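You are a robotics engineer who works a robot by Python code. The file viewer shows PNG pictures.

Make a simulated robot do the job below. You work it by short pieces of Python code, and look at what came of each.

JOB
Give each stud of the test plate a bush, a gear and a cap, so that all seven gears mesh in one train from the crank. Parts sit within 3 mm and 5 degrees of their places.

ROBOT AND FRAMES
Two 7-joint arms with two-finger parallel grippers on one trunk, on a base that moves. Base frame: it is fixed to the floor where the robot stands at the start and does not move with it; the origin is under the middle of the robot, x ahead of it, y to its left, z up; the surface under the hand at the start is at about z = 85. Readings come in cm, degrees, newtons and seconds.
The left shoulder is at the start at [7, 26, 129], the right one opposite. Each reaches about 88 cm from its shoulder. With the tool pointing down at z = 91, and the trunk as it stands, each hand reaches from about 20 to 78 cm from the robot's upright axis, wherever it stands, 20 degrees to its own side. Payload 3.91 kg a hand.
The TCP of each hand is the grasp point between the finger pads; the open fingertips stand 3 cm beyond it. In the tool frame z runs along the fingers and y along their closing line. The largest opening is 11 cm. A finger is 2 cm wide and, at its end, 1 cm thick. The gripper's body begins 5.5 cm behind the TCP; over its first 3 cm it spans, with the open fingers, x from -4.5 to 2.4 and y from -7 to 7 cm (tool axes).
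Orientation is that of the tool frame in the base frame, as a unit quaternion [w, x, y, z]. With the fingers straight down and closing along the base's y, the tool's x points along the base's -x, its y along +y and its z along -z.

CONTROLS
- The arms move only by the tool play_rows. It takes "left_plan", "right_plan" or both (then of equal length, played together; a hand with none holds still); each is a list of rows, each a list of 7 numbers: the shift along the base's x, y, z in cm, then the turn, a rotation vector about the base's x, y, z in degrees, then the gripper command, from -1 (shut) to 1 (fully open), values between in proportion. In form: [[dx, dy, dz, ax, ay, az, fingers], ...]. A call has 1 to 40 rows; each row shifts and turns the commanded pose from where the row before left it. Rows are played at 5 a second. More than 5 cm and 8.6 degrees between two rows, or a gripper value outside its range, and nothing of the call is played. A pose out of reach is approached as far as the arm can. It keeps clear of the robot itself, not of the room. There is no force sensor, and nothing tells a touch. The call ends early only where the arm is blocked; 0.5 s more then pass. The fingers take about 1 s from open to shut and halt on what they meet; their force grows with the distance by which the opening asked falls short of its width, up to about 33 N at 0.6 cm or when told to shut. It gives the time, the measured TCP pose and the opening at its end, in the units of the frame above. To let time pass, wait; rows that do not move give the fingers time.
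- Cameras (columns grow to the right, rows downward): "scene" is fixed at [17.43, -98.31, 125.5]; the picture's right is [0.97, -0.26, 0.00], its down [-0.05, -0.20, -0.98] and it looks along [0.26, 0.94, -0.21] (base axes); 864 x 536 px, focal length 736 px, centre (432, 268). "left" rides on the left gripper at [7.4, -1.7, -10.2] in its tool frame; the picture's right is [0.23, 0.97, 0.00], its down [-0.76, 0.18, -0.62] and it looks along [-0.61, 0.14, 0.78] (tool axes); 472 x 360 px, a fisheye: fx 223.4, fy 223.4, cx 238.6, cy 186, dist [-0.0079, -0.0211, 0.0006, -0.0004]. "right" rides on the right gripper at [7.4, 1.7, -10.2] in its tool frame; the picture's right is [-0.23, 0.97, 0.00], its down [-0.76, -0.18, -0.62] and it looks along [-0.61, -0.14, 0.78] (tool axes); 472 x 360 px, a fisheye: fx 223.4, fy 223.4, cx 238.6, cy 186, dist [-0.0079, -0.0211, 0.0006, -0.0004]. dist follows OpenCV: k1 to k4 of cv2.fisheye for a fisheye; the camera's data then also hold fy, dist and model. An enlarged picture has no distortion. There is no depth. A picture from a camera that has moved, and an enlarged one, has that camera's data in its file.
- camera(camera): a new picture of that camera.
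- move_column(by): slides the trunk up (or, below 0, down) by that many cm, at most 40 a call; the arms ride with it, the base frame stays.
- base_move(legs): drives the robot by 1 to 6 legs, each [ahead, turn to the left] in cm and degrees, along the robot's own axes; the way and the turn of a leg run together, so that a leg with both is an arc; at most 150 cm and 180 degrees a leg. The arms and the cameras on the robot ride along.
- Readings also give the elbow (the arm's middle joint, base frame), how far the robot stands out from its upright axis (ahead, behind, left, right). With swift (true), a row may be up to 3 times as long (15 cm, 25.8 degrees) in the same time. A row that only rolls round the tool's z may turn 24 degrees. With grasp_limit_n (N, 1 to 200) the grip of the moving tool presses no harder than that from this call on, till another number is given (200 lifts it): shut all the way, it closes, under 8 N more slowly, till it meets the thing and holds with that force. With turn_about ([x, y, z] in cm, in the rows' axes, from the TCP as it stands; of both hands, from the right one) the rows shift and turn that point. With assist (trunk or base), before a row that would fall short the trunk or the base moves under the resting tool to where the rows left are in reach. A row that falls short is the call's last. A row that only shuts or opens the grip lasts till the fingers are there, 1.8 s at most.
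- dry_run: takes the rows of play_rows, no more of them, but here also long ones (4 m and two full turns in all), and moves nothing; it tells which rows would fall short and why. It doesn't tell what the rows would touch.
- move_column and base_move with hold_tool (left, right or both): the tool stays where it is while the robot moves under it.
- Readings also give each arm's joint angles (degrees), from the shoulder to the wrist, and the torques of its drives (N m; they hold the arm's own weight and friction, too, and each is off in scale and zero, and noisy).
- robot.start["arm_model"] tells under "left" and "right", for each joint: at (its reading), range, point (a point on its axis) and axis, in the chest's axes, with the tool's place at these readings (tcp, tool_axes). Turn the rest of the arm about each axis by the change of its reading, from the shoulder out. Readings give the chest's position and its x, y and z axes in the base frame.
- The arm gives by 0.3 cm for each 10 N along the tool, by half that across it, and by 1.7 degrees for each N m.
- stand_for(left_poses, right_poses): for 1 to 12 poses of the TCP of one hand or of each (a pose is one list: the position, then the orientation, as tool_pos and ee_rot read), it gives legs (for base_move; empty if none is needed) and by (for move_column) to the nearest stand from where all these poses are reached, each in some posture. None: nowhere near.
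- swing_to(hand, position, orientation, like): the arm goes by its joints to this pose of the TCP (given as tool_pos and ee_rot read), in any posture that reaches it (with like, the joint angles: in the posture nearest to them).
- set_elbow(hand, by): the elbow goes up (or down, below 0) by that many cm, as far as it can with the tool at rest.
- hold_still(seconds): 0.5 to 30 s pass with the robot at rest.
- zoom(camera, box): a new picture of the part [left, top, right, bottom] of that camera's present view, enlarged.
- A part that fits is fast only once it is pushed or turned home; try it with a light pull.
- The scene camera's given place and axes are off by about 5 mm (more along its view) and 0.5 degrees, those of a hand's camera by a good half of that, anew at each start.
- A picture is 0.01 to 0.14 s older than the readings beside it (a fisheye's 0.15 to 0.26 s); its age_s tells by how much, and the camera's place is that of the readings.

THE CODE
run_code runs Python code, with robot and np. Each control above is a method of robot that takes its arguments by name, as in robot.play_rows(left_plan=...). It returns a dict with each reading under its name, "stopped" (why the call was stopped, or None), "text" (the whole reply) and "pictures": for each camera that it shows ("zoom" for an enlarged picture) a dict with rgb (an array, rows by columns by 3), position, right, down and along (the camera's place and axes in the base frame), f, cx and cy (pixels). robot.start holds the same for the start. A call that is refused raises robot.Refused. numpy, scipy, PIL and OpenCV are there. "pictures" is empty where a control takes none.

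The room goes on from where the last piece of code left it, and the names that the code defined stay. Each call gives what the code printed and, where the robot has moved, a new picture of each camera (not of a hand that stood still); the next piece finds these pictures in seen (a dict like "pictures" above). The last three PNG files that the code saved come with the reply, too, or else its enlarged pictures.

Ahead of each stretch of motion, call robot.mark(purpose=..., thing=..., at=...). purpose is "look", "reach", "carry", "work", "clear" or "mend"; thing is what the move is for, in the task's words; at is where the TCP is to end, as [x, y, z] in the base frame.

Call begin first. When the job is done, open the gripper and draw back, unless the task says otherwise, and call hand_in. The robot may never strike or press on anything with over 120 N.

Request:
begin()

```text
The code runs in /workdir/runs/start0.
time_s: 0.0
left_tool_pos: [37.42, 50.89, 111.48]
left_ee_rot: [0.0, 0.0, 1.0, 0.0]
left_gripper_width: 10.99
left_joint angles: [-19.2, 118.7, 10.6, 120.3, -66.8, 17.8, 131.6]
left_joint torques: [10.04, 14.67, 3.78, -2.24, 0.05, 0.09, 0.11]
left_elbow: [15.89, 58.83, 145.67]
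right_tool_pos: [31.39, 4.1, 122.04]
right_ee_rot: [-0.001, 0.001, 1.0, 0.0]
right_gripper_width: 11.0
right_joint angles: [126.6, -4.6, -84.8, 116.9, -73.0, 32.8, -141.7]
right_joint torques: [15.1, 5.83, 4.77, -3.62, 0.1, -0.02, 0.08]
right_elbow: [37.11, -19.9, 151.83]
trunk travel left (down, up): [-80.0, 14.0]
robot x, y, heading: [0.04, -0.09, -0.3]
stands out: [45.3, 28.4, 67.3, 32.3]
chest position: [0.02, 0.01, 129.09]
chest axes: [[1.0, 0.0, -0.0001], [0.0, 1.0, -0.0003], [0.0001, 0.0003, 1.0]]
at 0 s; pictures: scene, right, left
```

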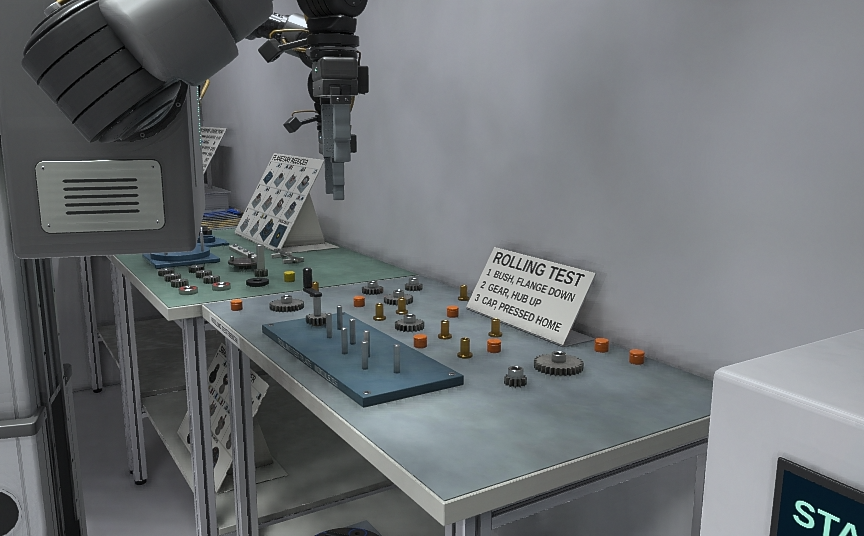

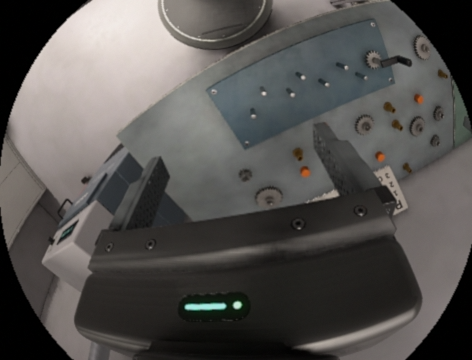

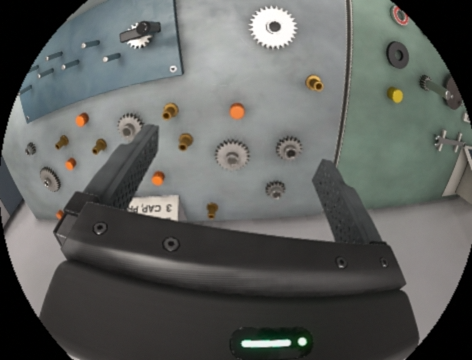

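```python
from PIL import Image
import cv2, json
print(robot.start.keys())
print(robot.start['text'])
print(robot.start['arm_model'])
for k,p in robot.start['pictures'].items():
    print(k,{a:b for a,b in p.items() if a!='rgb'})
z1=robot.zoom(camera='scene',box=[220,250,480,420])
z2=robot.zoom(camera='scene',box=[420,240,680,410])
z3=robot.zoom(camera='scene',box=[260,260,410,360])
print({a:b for a,b in z1['pictures']['zoom'].items() if a!='rgb'}, z1['pictures']['zoom']['rgb'].shape)
```

```text
dict_keys(['stopped', 'text', 'time_s', 'left_tool_pos', 'left_ee_rot', 'left_gripper_width', 'left_joint angles', 'left_joint torques', 'left_elbow', 'right_tool_pos', 'right_ee_rot', 'right_gripper_width', 'right_joint angles', 'right_joint torques', 'right_elbow', 'trunk travel left (down, up)', 'robot x, y, heading', 'stands out', 'chest position', 'chest axes', 'pictures', 'arm_model'])
time_s: 0.0
left_tool_pos: [37.42, 50.89, 111.48]
left_ee_rot: [0.0, 0.0, 1.0, 0.0]
left_gripper_width: 10.99
left_joint angles: [-19.2, 118.7, 10.6, 120.3, -66.8, 17.8, 131.6]
left_joint torques: [10.04, 14.67, 3.78, -2.24, 0.05, 0.09, 0.11]
left_elbow: [15.89, 58.83, 145.67]
right_tool_pos: [31.39, 4.1, 122.04]
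right_ee_rot: [-0.001, 0.001, 1.0, 0.0]
right_gripper_width: 11.0
right_joint angles: [126.6, -4.6, -84.8, 116.9, -73.0, 32.8, -141.7]
right_joint torques: [15.1, 5.83, 4.77, -3.62, 0.1, -0.02, 0.08]
right_elbow: [37.11, -19.9, 151.83]
trunk travel left (down, up): [-80.0, 14.0]
robot x, y, heading: [0.04, -0.09, -0.3]
stands out: [45.3, 28.4, 67.3, 32.3]
chest position: [0.02, 0.01, 129.09]
chest axes: [[1.0, 0.0, -0.0001], [0.0, 1.0, -0.0003], [0.0001, 0.0003, 1.0]]
{'left': {'at': [-19.17, 118.68, 10.65, 120.33, -66.78, 17.79, 131.57], 'range': [[-66.0, 170.0], [-23.0, 147.0], [-147.0, 147.0], [2.0, 144.0], [-84.0, 84.0], [-115.0, 115.0], [-172.0, 172.0]], 'point': [[6.98, 18.75, 0.01], [6.98, 25.98, 0.02], [8.77, 35.94, 5.16], [15.99, 58.9, 16.65], [35.76, 49.05, 8.89], [37.33, 50.83, 1.51], [37.34, 50.83, -3.99]], 'axis': [[0.0, -1.0, -0.0003], [0.9446, 0.0001, -0.3283], [-0.1576, -0.8772, -0.4536], [-0.1085, 0.4719, -0.875], [-0.6317, -0.7123, -0.3058], [-0.7482, 0.6635, 0.0], [-0.0003, -0.0003, 1.0]], 'slides': [False, False, False, False, False, False, False], 'tcp': [37.34, 50.83, -17.49], 'tool_axes': [[-1.0, 0.0, -0.0003], [0.0, 1.0, 0.0003], [0.0003, 0.0003, -1.0]]}, 'right': {'at': [126.58, -4.63, -84.77, 116.86, -72.99, 32.78, -141.7], 'range': [[-66.0, 170.0], [-23.0, 147.0], [-147.0, 147.0], [2.0, 144.0], [-84.0, 84.0], [-115.0, 115.0], [-172.0, 172.0]], 'point': [[6.98, -18.81, 0.0], [6.98, -26.05, 0.0], [16.07, -25.14, 6.75], [36.9, -19.92, 22.56], [28.09, 1.39, 18.54], [31.39, 4.0, 12.03], [31.39, 4.0, 6.53]], 'axis': [[0.0, -1.0, -0.0003], [0.5961, 0.0002, -0.8029], [0.8003, 0.0805, 0.5941], [-0.5877, -0.0911, 0.804], [0.6603, 0.5202, 0.5416], [-0.6191, 0.7853, 0.0004], [0.0, 0.0004, -1.0]], 'slides': [False, False, False, False, False, False, False],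 'tcp': [31.39, 4.0, -6.97], 'tool_axes': [[-1.0, 0.0009, 0.0], [0.0009, 1.0, 0.0004], [0.0, 0.0004, -1.0]]}}
scene {'position': array([ 17.43, -98.31, 125.5 ]), 'right': array([ 0.9653, -0.261 ,  0.    ]), 'down': array([-0.0537, -0.1985, -0.9786]), 'along': array([ 0.2554,  0.9447, -0.2056]), 'f': 736.3, 'cx': 432.0, 'cy': 268.0, 'age_s': 0.096}
right {'position': array([ 24.02,   6.03, 132.38]), 'right': array([2.283e-01, 9.736e-01, 9.000e-04]), 'down': array([ 0.761 , -0.1791,  0.6235]), 'along': array([ 0.6072, -0.1416, -0.7818]), 'f': 223.4, 'cx': 238.6, 'cy': 186.0, 'fy': 223.4, 'dist': array([-0.0079, -0.0211,  0.0006, -0.0004]), 'model': 'fisheye', 'age_s': 0.184}
left {'position': array([ 29.92,  49.3 , 121.81]), 'right': array([-2.270e-01,  9.739e-01,  6.000e-04]), 'down': array([0.7616, 0.1772, 0.6234]), 'along': array([ 0.607 ,  0.1419, -0.782 ]), 'f': 223.4, 'cx': 238.6, 'cy': 186.0, 'fy': 223.4, 'dist': array([-0.0079, -0.0211,  0.0006, -0.0004]), 'model': 'fisheye', 'age_s': 0.19}
{'position': array([ 17.43, -98.31, 125.5 ]), 'right': array([ 0.9653, -0.261 ,  0.    ]), 'down': array([-0.0537, -0.1985, -0.9786]), 'along': array([ 0.2554,  0.9447, -0.2056]), 'f': 2321.6, 'cx': 690.5, 'cy': 56.8, 'age_s': 0.096} (536, 864, 3)
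at 0 s; pictures: 002_zoom.png, 003_zoom.png, 004_zoom.png
```

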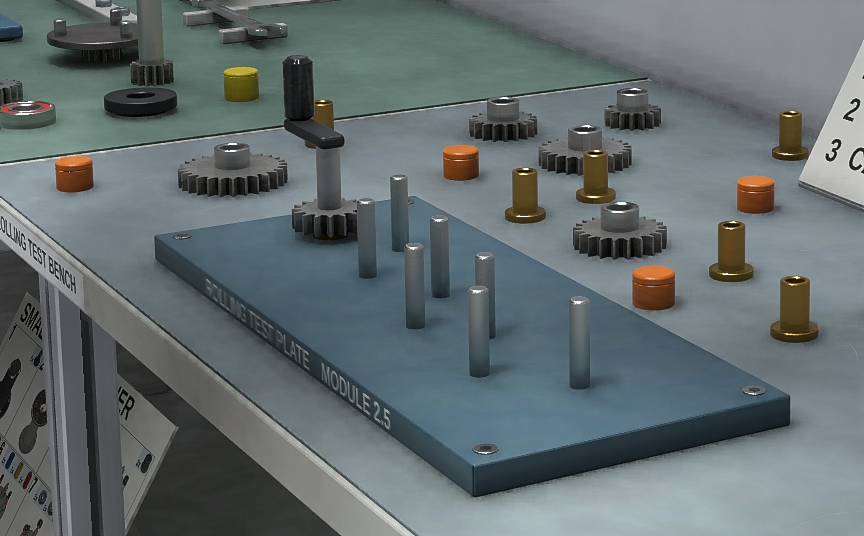

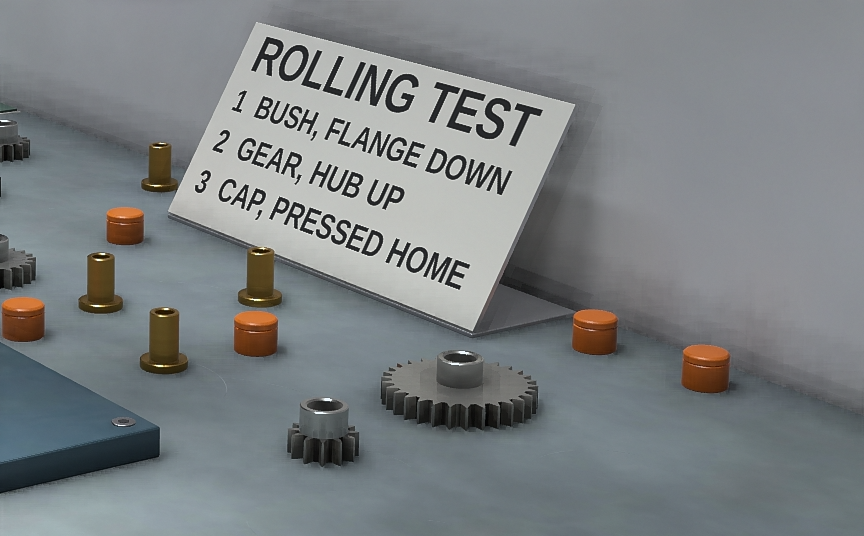

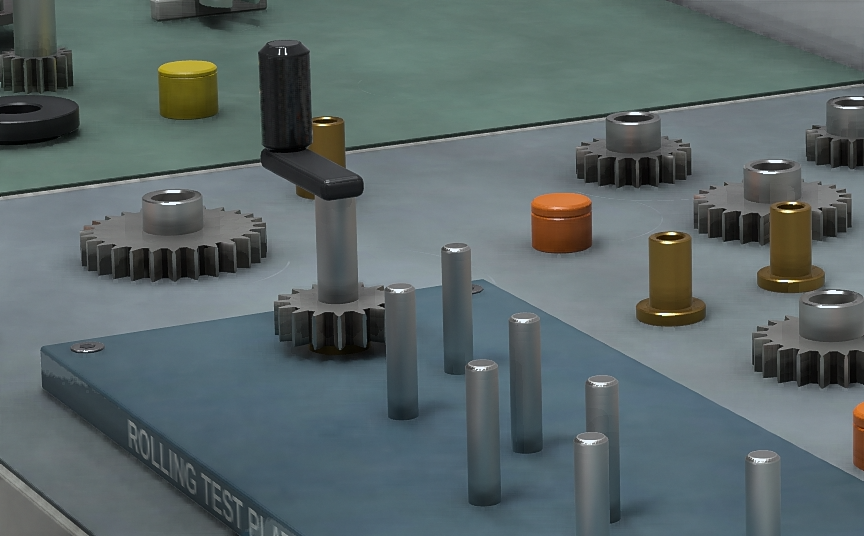

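```python
import os
print(os.getcwd(), os.listdir('.'))
S0=robot.start['pictures']
zr1=robot.zoom(camera='right',box=[195,0,425,170])
zr2=robot.zoom(camera='right',box=[330,20,472,200])
zl1=robot.zoom(camera='left',box=[0,0,220,230])
for z in (zr1,zr2,zl1):
    print({a:b for a,b in z['pictures']['zoom'].items() if a!='rgb'}, z['pictures']['zoom']['rgb'].shape)
```

```text
/workdir/runs/start0 ['now.json', '.link', '.new', '.mark', '.shown', 'printed.txt', 'pics']
{'position': array([ 24.02,   6.03, 132.38]), 'right': array([2.283e-01, 9.736e-01, 9.000e-04]), 'down': array([ 0.761 , -0.1791,  0.6235]), 'along': array([ 0.6072, -0.1416, -0.7818]), 'f': 195.4, 'cx': 52.8, 'cy': 418.9, 'age_s': 0.184} (472, 472, 3)
{'position': array([ 24.02,   6.03, 132.38]), 'right': array([2.283e-01, 9.736e-01, 9.000e-04]), 'down': array([ 0.761 , -0.1791,  0.6235]), 'along': array([ 0.6072, -0.1416, -0.7818]), 'f': 208.9, 'cx': 23.8, 'cy': 447.9, 'age_s': 0.184} (472, 472, 3)
{'position': array([ 29.92,  49.3 , 121.81]), 'right': array([-2.270e-01,  9.739e-01,  6.000e-04]), 'down': array([0.7616, 0.1772, 0.6234]), 'along': array([ 0.607 ,  0.1419, -0.782 ]), 'f': 110.0, 'cx': 235.8, 'cy': 235.8, 'age_s': 0.19} (472, 472, 3)
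at 0 s; pictures: 005_zoom.png, 006_zoom.png, 007_zoom.png
```

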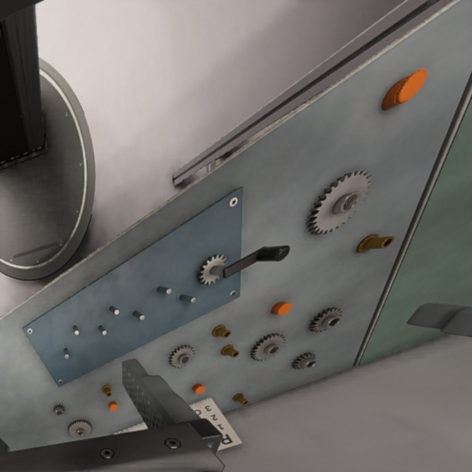

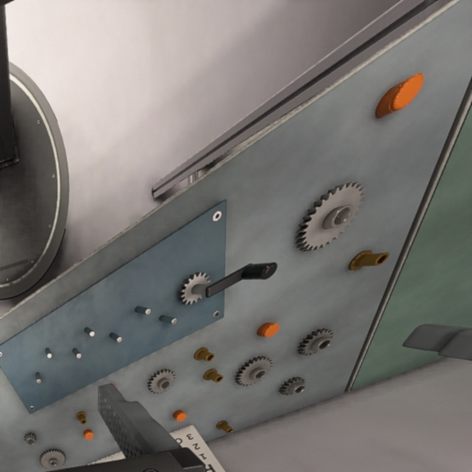

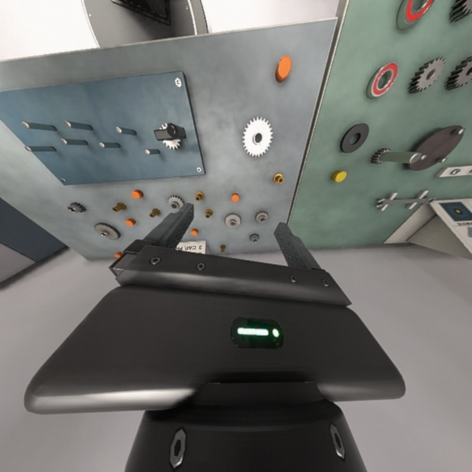

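```python
import numpy as np, cv2
from PIL import Image
from scipy.spatial.transform import Rotation as Rot
from scipy.optimize import least_squares
np.set_printoptions(precision=3,suppress=True,linewidth=150)
def camR(p):
    M=np.array([p['right'],p['down'],p['along']],float)
    u,s,vt=np.linalg.svd(M); return u@vt
def proj(p,X):
    X=np.asarray(X,float); sh=X.shape[:-1]
    c=(X.reshape(-1,3)-p['position'])@camR(p).T
    if p.get('model')=='fisheye':
        r=np.hypot(c[:,0],c[:,1]); th=np.arctan2(r,c[:,2]); k=p['dist']
        td=th*(1+k[0]*th**2+k[1]*th**4+k[2]*th**6+k[3]*th**8)
        s=td/np.maximum(r,1e-9)
        uv=np.stack([p['f']*c[:,0]*s+p['cx'],p.get('fy',p['f'])*c[:,1]*s+p['cy']],1)
    else:
        zz=np.where(c[:,2]>1e-6,c[:,2],1e-6)
        uv=np.stack([p['f']*c[:,0]/zz+p['cx'],p['f']*c[:,1]/zz+p['cy']],1)
    return uv.reshape(sh+(2,))
def ray(p,uv):
    uv=np.asarray(uv,float); sh=uv.shape[:-1]; uv=uv.reshape(-1,2)
    x=(uv[:,0]-p['cx'])/p['f']; y=(uv[:,1]-p['cy'])/p.get('fy',p['f'])
    if p.get('model')=='fisheye':
        td=np.hypot(x,y); th=td.copy(); k=p['dist']
        for _ in range(20):
            th=td/(1+k[0]*th**2+k[1]*th**4+k[2]*th**6+k[3]*th**8)
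        s=np.sin(th)/np.maximum(td,1e-9)
        d=np.stack([x*s,y*s,np.cos(th)],1)
    else:
        d=np.stack([x,y,np.ones_like(x)],1); d/=np.linalg.norm(d,axis=1,keepdims=True)
    return (d@camR(p)).reshape(sh+(3,))
def onz(p,uv,z):
    d=ray(p,uv); t=(z-p['position'][2])/d[...,2]
    return p['position']+d*t[...,None]
def tri(obs):
    A=np.zeros((3,3));b=np.zeros(3)
    for p,uv in obs:
        d=ray(p,uv);M=np.eye(3)-np.outer(d,d);A+=M;b+=M@p['position']
    X=np.linalg.solve(A,b)
    return X,[np.linalg.norm(np.cross(X-p['position'],ray(p,uv))) for p,uv in obs]
def ortho(p,x0,x1,y0,y1,z,ppc):
    # image: up = +x, left = +y
    xs=x1-(np.arange(int((x1-x0)*ppc))+.5)/ppc; ys=y1-(np.arange(int((y1-y0)*ppc))+.5)/ppc
    XX,YY=np.meshgrid(xs,ys,indexing='ij')
    uv=proj(p,np.stack([XX,YY,np.full_like(XX,z)],-1)).astype(np.float32)
    return cv2.remap(np.ascontiguousarray(p['rgb']),uv[...,0],uv[...,1],cv2.INTER_CUBIC)
def save(a,n): Image.fromarray(np.ascontiguousarray(a)).save(n)
def zm(cam,box): return robot.zoom(camera=cam,box=[float(b) for b in box])['pictures']['zoom']
a=zm('right',[240,60,320,130]); b=zm('right',[300,40,400,110]); c=zm('left',[30,10,170,100])
for z in (a,b,c): print({k:v for k,v in z.items() if k!='rgb'},z['rgb'].shape)
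```

```text
{'position': array([ 24.02,   6.03, 132.38]), 'right': array([0.228, 0.974, 0.001]), 'down': array([ 0.761, -0.179,  0.624]), 'along': array([ 0.607, -0.142, -0.782]), 'f': 1098.9, 'cx': -7.5, 'cy': 747.3, 'age_s': 0.184} (472, 472, 3)
{'position': array([ 24.02,   6.03, 132.38]), 'right': array([0.228, 0.974, 0.001]), 'down': array([ 0.761, -0.179,  0.624]), 'along': array([ 0.607, -0.142, -0.782]), 'f': 542.9, 'cx': -159.9, 'cy': 620.5, 'age_s': 0.184} (472, 472, 3)
{'position': array([ 29.92,  49.3 , 121.81]), 'right': array([-0.227,  0.974,  0.001]), 'down': array([0.762, 0.177, 0.623]), 'along': array([ 0.607,  0.142, -0.782]), 'f': 260.9, 'cx': 559.5, 'cy': 559.5, 'age_s': 0.19} (472, 472, 3)
at 0 s; pictures: 008_zoom.png, 009_zoom.png, 010_zoom.png
```

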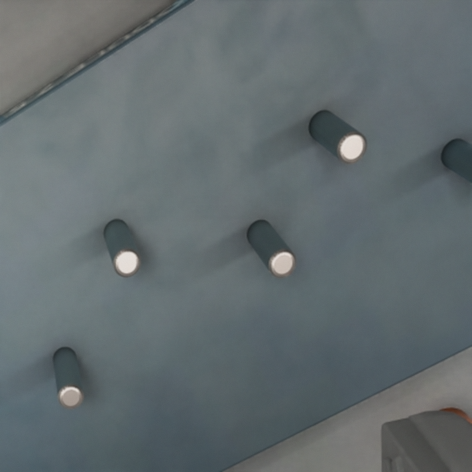

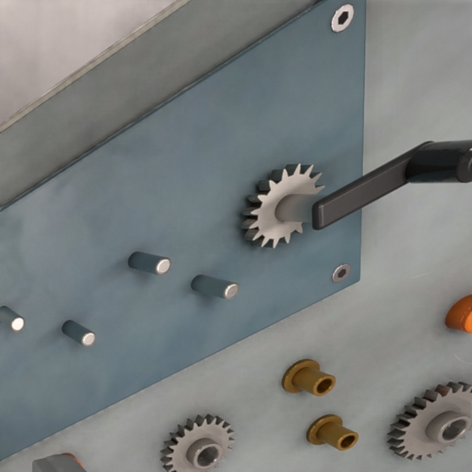

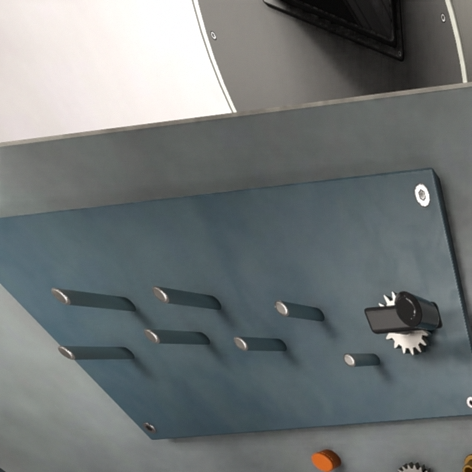

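```python
def curcam(cam): return robot.camera(camera=cam)['pictures'][cam]
def look(cam,X,rad,base=None,minpx=0):
    p=base if base is not None else curcam(cam)
    X=np.asarray(X,float)
    d=X-p['position']; d/=np.linalg.norm(d)
    a=np.cross(d,p['down']); a/=np.linalg.norm(a); b=np.cross(d,a)
    pts=np.array([X+rad*(np.cos(t)*a+np.sin(t)*b) for t in np.linspace(0,2*np.pi,16,endpoint=False)])
    uv=proj(p,pts); lo=uv.min(0); hi=uv.max(0)
    H,W=p['rgb'].shape[:2]
    c=(lo+hi)/2; h=np.maximum((hi-lo)/2,minpx/2)
    box=[max(0,c[0]-h[0]),max(0,c[1]-h[1]),min(W,c[0]+h[0]),min(H,c[1]+h[1])]
    return zm(cam,box)
def mosaic(cam,x0,x1,y0,y1,z,ppc,tile=10):
    p=curcam(cam); H,W=p['rgb'].shape[:2]
    out=ortho(p,x0,x1,y0,y1,z,ppc); zs=[]
    for xa in np.arange(x1,x0,-tile):
        for ya in np.arange(y1,y0,-tile):
            xb=max(x0,xa-tile); yb=max(y0,ya-tile)
            uv=proj(p,np.array([[xa,ya,z],[xa,yb,z],[xb,ya,z],[xb,yb,z]]))
            lo=np.maximum(uv.min(0)-2,0); hi=np.minimum(uv.max(0)+2,[W,H])
            if (hi-lo).min()<8: continue
            try: q=zm(cam,[lo[0],lo[1],hi[0],hi[1]])
            except Exception as e: print(e); continue
            t=ortho(q,xb,xa,yb,ya,z,ppc); zs.append(q)
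            i=int(round((x1-xa)*ppc)); j=int(round((y1-ya)*ppc))
            out[i:i+t.shape[0],j:j+t.shape[1]]=t
    return out,zs
def grid(im,x0,x1,y0,y1,ppc,step=5):
    im=im.copy()
    for x in np.arange(np.ceil(x0/step)*step,x1,step):
        i=int((x1-x)*ppc); cv2.line(im,(0,i),(8,i),(255,255,0),1); cv2.putText(im,str(int(x)),(10,i+4),0,0.4,(255,255,0),1)
    for y in np.arange(np.ceil(y0/step)*step,y1,step):
        j=int((y1-y)*ppc); cv2.line(im,(j,0),(j,8),(255,255,0),1); cv2.putText(im,str(int(y)),(j-6,20),0,0.4,(255,255,0),1)
    return im
mr,zsr=mosaic('right',20,80,-20,70,86,14)
ml,zsl=mosaic('left',20,80,-20,70,86,14)
save(grid(mr,20,80,-20,70,14),'mr.png'); save(grid(ml,20,80,-20,70,14),'ml.png')
```

```text
at 0 s; pictures: mr.png, ml.png
```

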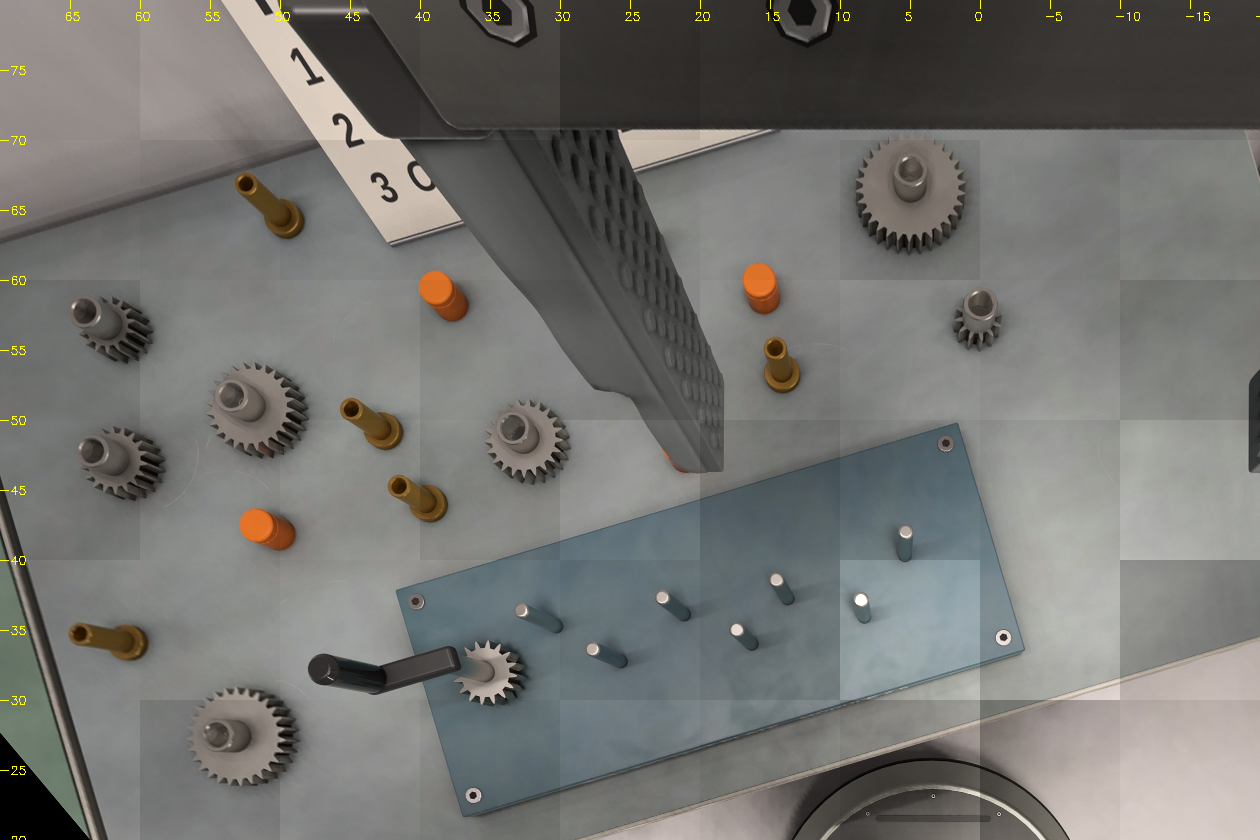

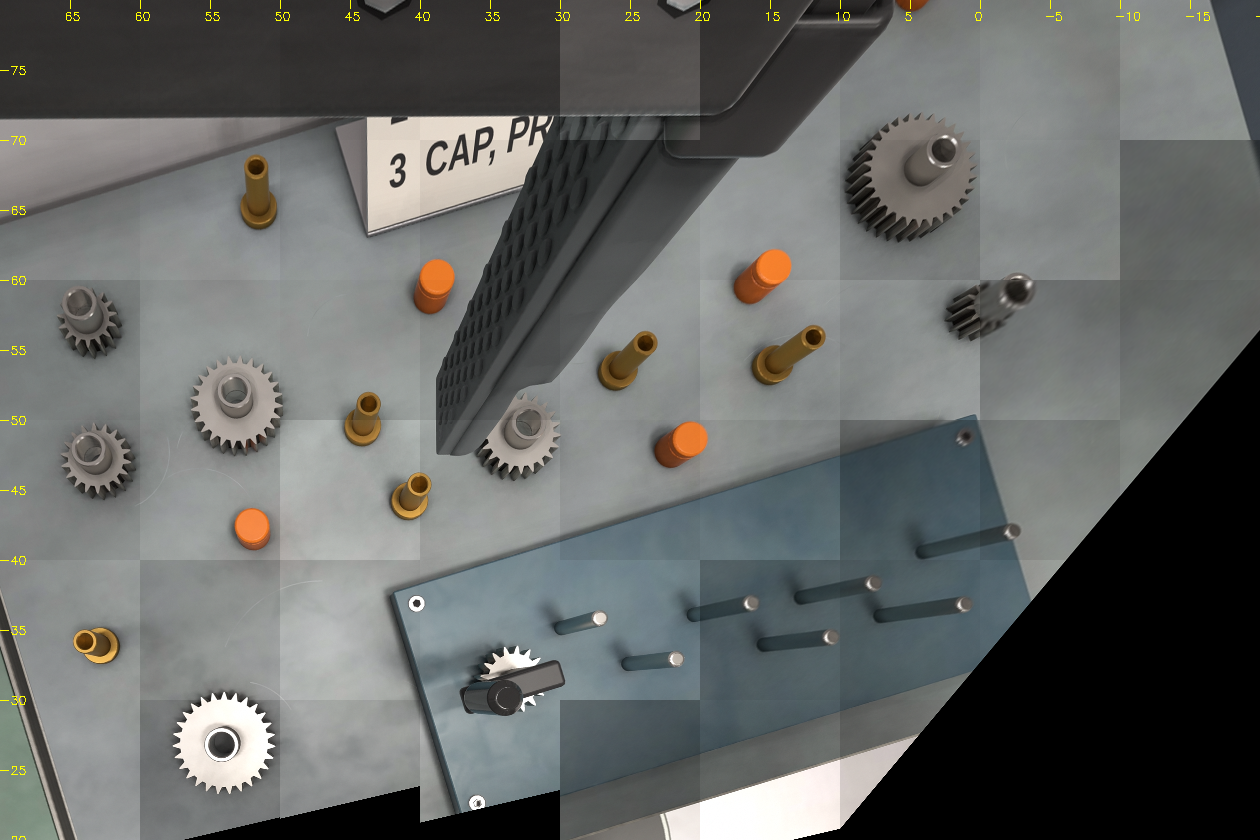

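```python
PR,PL,PS=S0['right'],S0['left'],S0['scene']
def m2w(u,v,z=86): return np.array([80-(v+.5)/14,70-(u+.5)/14,z])
R_={'S1':(522,610),'S2':(593,649),'S3':(662,597),'S4':(737,630),'S5':(776,580),'S6':(861,600),'S7':(905,532),'w1':(416,602),'w2':(473,795),'w3':(945,443)}
L_={'S1':(599,619),'S2':(675,660),'S3':(750,603),'S4':(830,637),'S5':(873,583),'S6':(964,604),'S7':(1012,531),'w1':(416,603),'w2':(477,803),'w3':(964,438)}
Z1=z1['pictures']['zoom']
Sc_={'S1':(399,176),'S2':(366.5,200),'S3':(439,217.5),'S4':(414.5,245),'S5':(484.5,254.5),'S6':(478.5,288),'S7':(579.5,298.5),'w1':(411,201),'w2':(182,236),'w3':(754,390)}
est={}
for k in R_:
    o=[(PR,proj(PR,m2w(*R_[k]))),(PL,proj(PL,m2w(*L_[k]))),(Z1,np.array(Sc_[k]))]
    X,e=tri(o); X2,e2=tri(o[:2]); est[k]=X
    print(k,X,np.round(e,2),X2,np.round(e2,2))
for i in range(1,7): print(i,np.linalg.norm(est[f'S{i}'][:2]-est[f'S{i+1}'][:2])/0.125)
```

```text
S1 [34.953 30.085 91.214] [0.36 0.27 0.32] [35.077 30.018 90.625] [0.08 0.08]
S2 [32.463 25.479 91.242] [0.29 0.25 0.27] [32.528 25.394 90.763] [0.09 0.09]
S3 [35.817 21.01  91.292] [0.22 0.19 0.21] [35.924 20.914 90.916] [0.01 0.01]
S4 [33.74  16.196 91.329] [0.17 0.17 0.17] [33.804 16.099 91.019] [0.02 0.02]
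S5 [36.949 13.685 91.35 ] [0.15 0.17 0.13] [37.029 13.597 91.115] [0.09 0.09]
S6 [35.669  8.257 91.386] [0.11 0.14 0.08] [35.723  8.185 91.232] [0.09 0.09]
S7 [40.035  5.449 91.391] [0.15 0.17 0.05] [40.081  5.397 91.295] [0.15 0.15]
w1 [36.837 40.172 86.846] [0.44 0.3  0.38] [36.928 40.246 86.002] [0.03 0.03]
w2 [22.946 35.999 86.946] [0.44 0.28 0.28] [22.938 36.001 86.376] [0.25 0.25]
w3 [47.914  2.591 87.073] [0.15 0.19 0.06] [47.983  2.535 86.987] [0.16 0.16]
1 41.88663930766439
2 44.70072275142072
3 41.93512029949866
4 32.601185018124944
5 44.61191769490789
6 41.52486456734373
at 0 s; pictures: none, as the robot has not moved
```

```python
gears0={'A':(27,53.8),'B':(46.8,62.6),'C':(56.6,63),'D':(50.7,52.8),'E':(48.3,32.8),'F':(66.3,5.3),'G':(56.6,0.4),'K':(31.6,34.5)}
def tileimgs(ims,n):
    h=max(i.shape[0] for i in ims); w=max(i.shape[1] for i in ims)
    rows=(len(ims)+n-1)//n; o=np.zeros((rows*h,n*w,3),np.uint8)
    for k,i in enumerate(ims): o[(k//n)*h:(k//n)*h+i.shape[0],(k%n)*w:(k%n)*w+i.shape[1]]=i
    return o
GZ={}
for cam,P in (('left',PL),('right',PR)):
    ims=[]
    for k,(x,y) in gears0.items():
        z=86.4 if k!='K' else 88.3
        q=look(cam,[x,y,z],5,base=P); GZ[cam,k]=q
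        im=ortho(q,x-5,x+5,y-5,y+5,z,38); cv2.putText(im,k,(5,20),0,0.7,(255,255,0),2); ims.append(im)
    save(tileimgs(ims,4),f'g_{cam}.png')
```

```text
at 0 s; pictures: g_left.png, g_right.png
```

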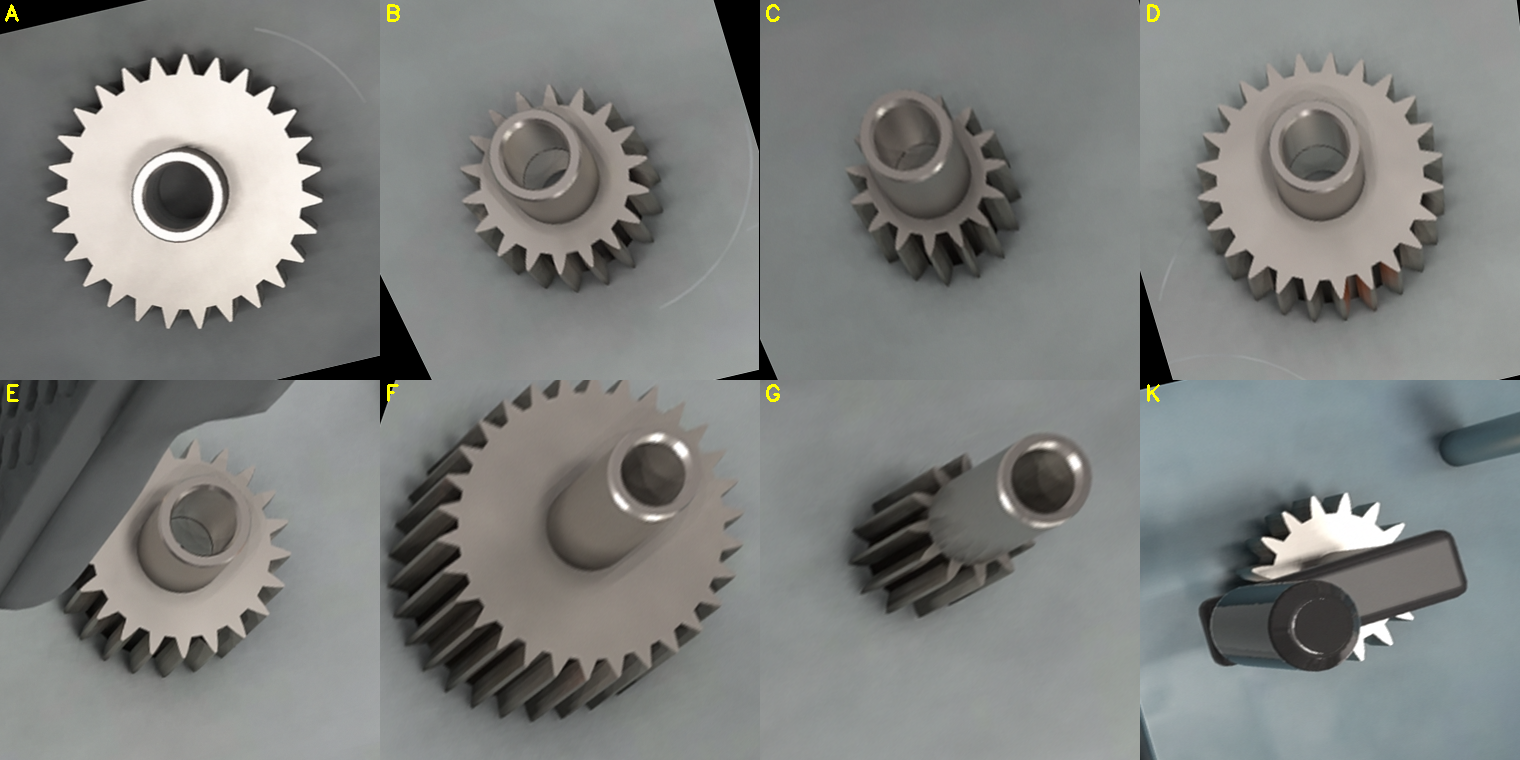

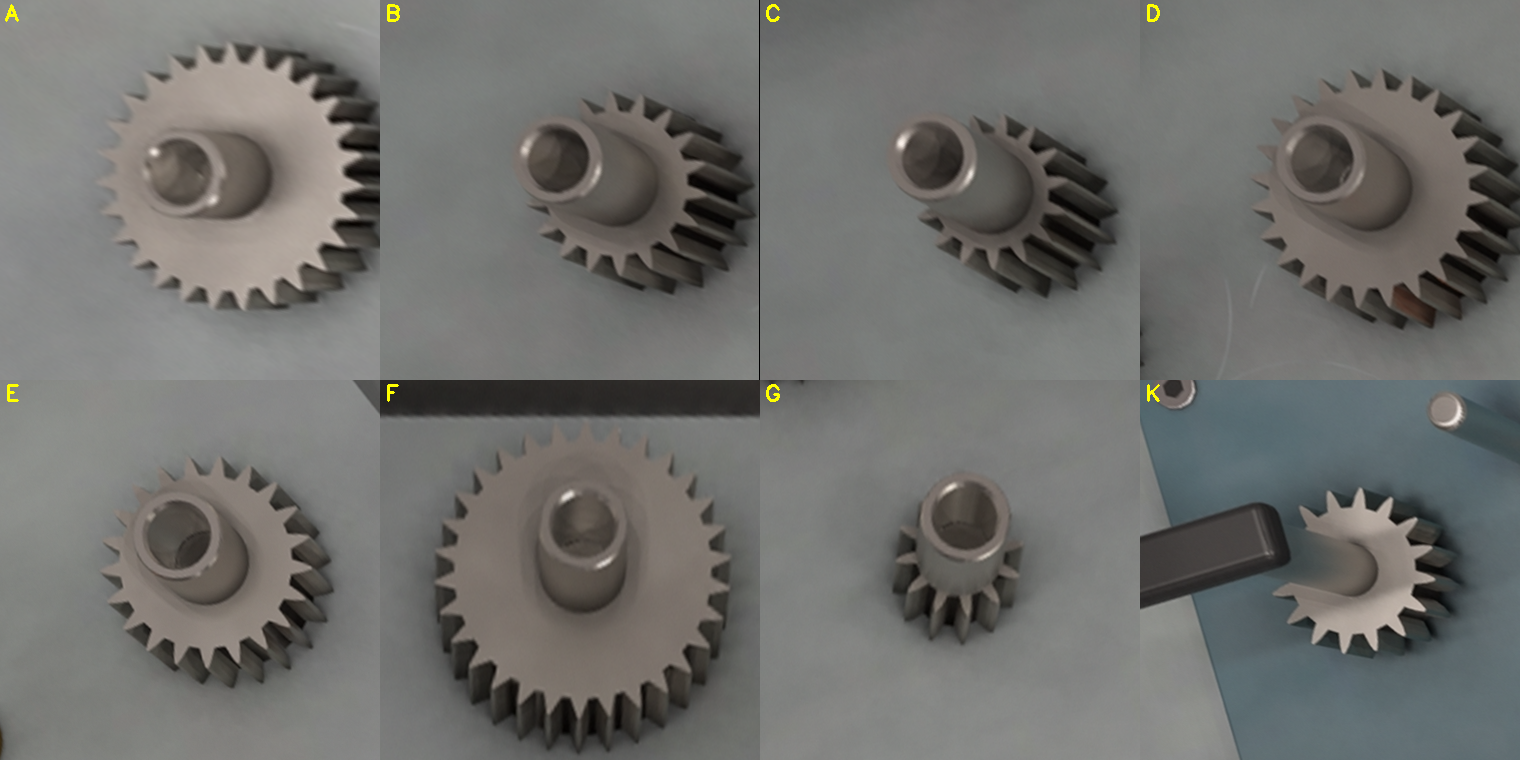

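```python
qa=zm('scene',[410,310,510,372]); qb=zm('scene',[320,300,420,380]); qc=zm('scene',[495,335,595,397])
for z in (qa,qb,qc): print({k:v for k,v in z.items() if k!='rgb'},z['rgb'].shape)
```

```text
{'position': array([ 17.43, -98.31, 125.5 ]), 'right': array([ 0.965, -0.261,  0.   ]), 'down': array([-0.054, -0.199, -0.979]), 'along': array([ 0.255,  0.945, -0.206]), 'f': 6361.8, 'cx': 190.1, 'cy': -362.7, 'age_s': 0.096} (536, 864, 3)
{'position': array([ 17.43, -98.31, 125.5 ]), 'right': array([ 0.965, -0.261,  0.   ]), 'down': array([-0.054, -0.199, -0.979]), 'along': array([ 0.255,  0.945, -0.206]), 'f': 4933.4, 'cx': 847.4, 'cy': -214.4, 'age_s': 0.096} (536, 864, 3)
{'position': array([ 17.43, -98.31, 125.5 ]), 'right': array([ 0.965, -0.261,  0.   ]), 'down': array([-0.054, -0.199, -0.979]), 'along': array([ 0.255,  0.945, -0.206]), 'f': 6361.8, 'cx': -544.3, 'cy': -578.7, 'age_s': 0.096} (536, 864, 3)
at 0 s; pictures: 137_zoom.png, 138_zoom.png, 139_zoom.png
```

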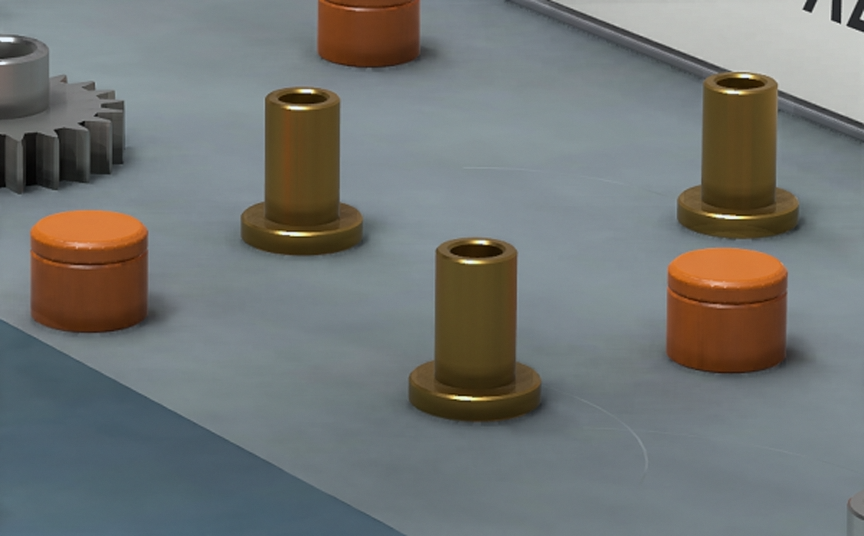

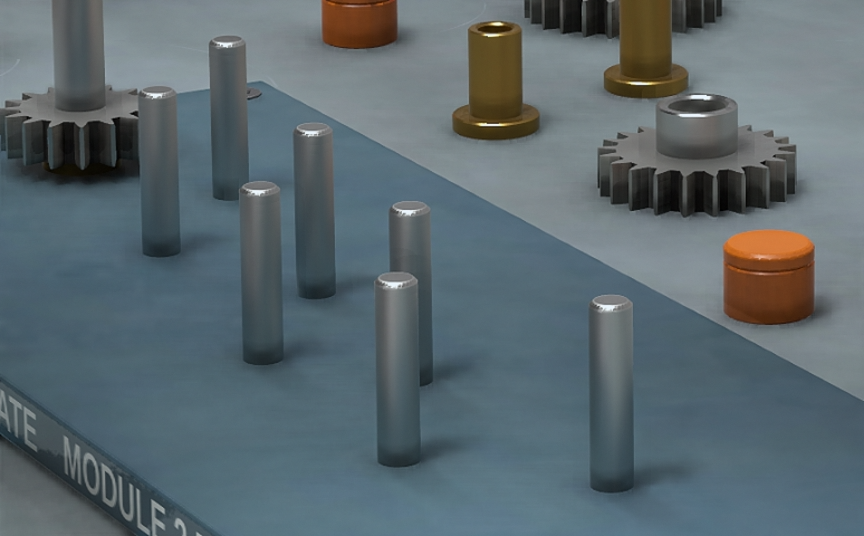

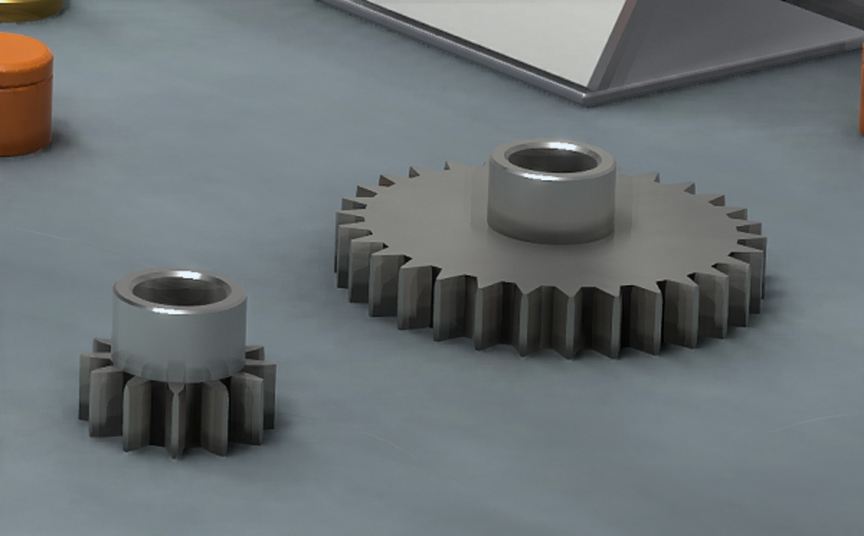

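```python
qa=zm('scene',[200,0,460,210]); qb=zm('scene',[440,330,864,536]); qc=zm('right',[20,100,200,300])
```

```text
at 0 s; pictures: 140_zoom.png, 141_zoom.png, 142_zoom.png
```

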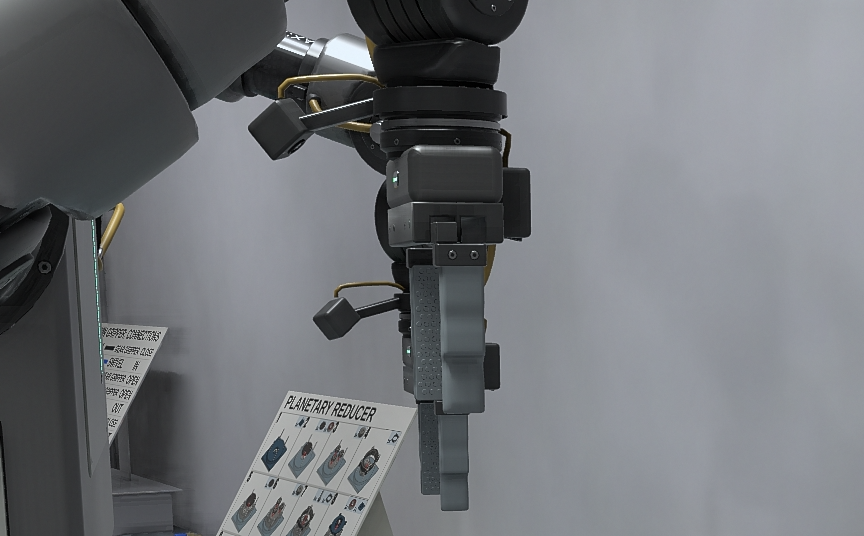

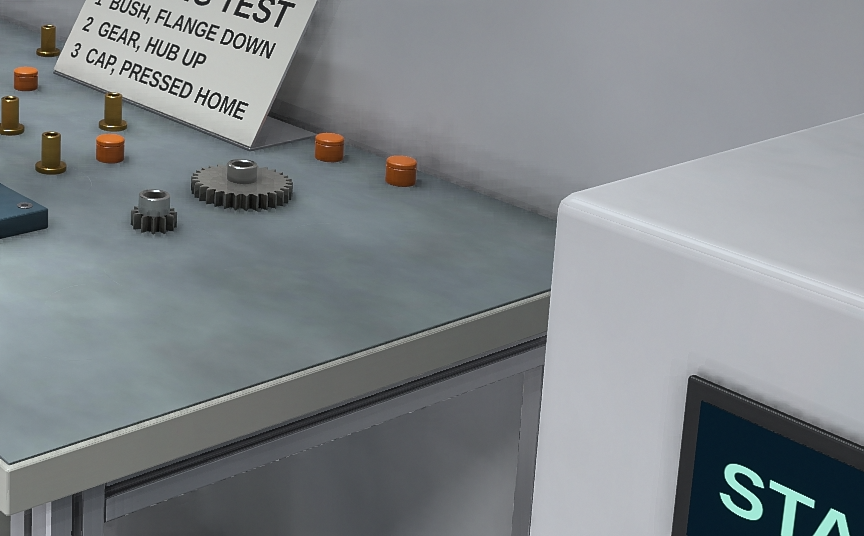

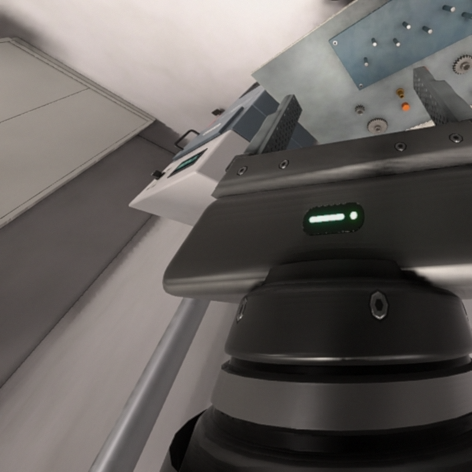

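```python
from scipy.spatial import ConvexHull
from scipy.ndimage import map_coordinates, gaussian_filter
from matplotlib.path import Path as MPath
```

```text
Traceback (most recent call last):
  File "code9", line 4, in <module>
    from matplotlib.path import Path as MPath
ModuleNotFoundError: No module named 'matplotlib'
at 0 s; pictures: none, as the robot has not moved
```

```python
from scipy.spatial import ConvexHull
from scipy.ndimage import map_coordinates, gaussian_filter
def qR(q): return Rot.from_quat([q[1],q[2],q[3],q[0]]).as_matrix()
def tool(r,h): return np.array(r[h+'_tool_pos'],float),qR(r[h+'_ee_rot'])
ims=[]
FT={}
for h,P in (('left',PL),('right',PR)):
    t,Rm=tool(robot.start,h)
    print(h,(P['position']-t)@Rm, camR(P)@Rm)
    for s in (-1,1):
        q=look(h,t+Rm@np.array([0,s*6,1.5]),2.6,base=P); FT[h,s]=q
        im=q['rgb'].copy()
        pts=np.array([[x,s*y,z] for x in (-1,1) for y in (5.5,6.5) for z in (3,)]+[[x,s*5.5,0] for x in (-1,1)])
        for uv in proj(q,t+pts@Rm.T): cv2.circle(im,tuple(int(round(a)) for a in uv),2,(255,0,0),-1)
        ims.append(im)
save(tileimgs(ims,2),'f.png')
```

```text
left [  7.5   -1.59 -10.33] [[ 0.227  0.974 -0.001]
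 [-0.762  0.177 -0.623]
 [-0.607  0.142  0.782]]
right [  7.395   1.915 -10.325] [[-0.226  0.974 -0.001]
 [-0.76  -0.178 -0.625]
 [-0.609 -0.14   0.781]]
at 0 s; pictures: f.png
```

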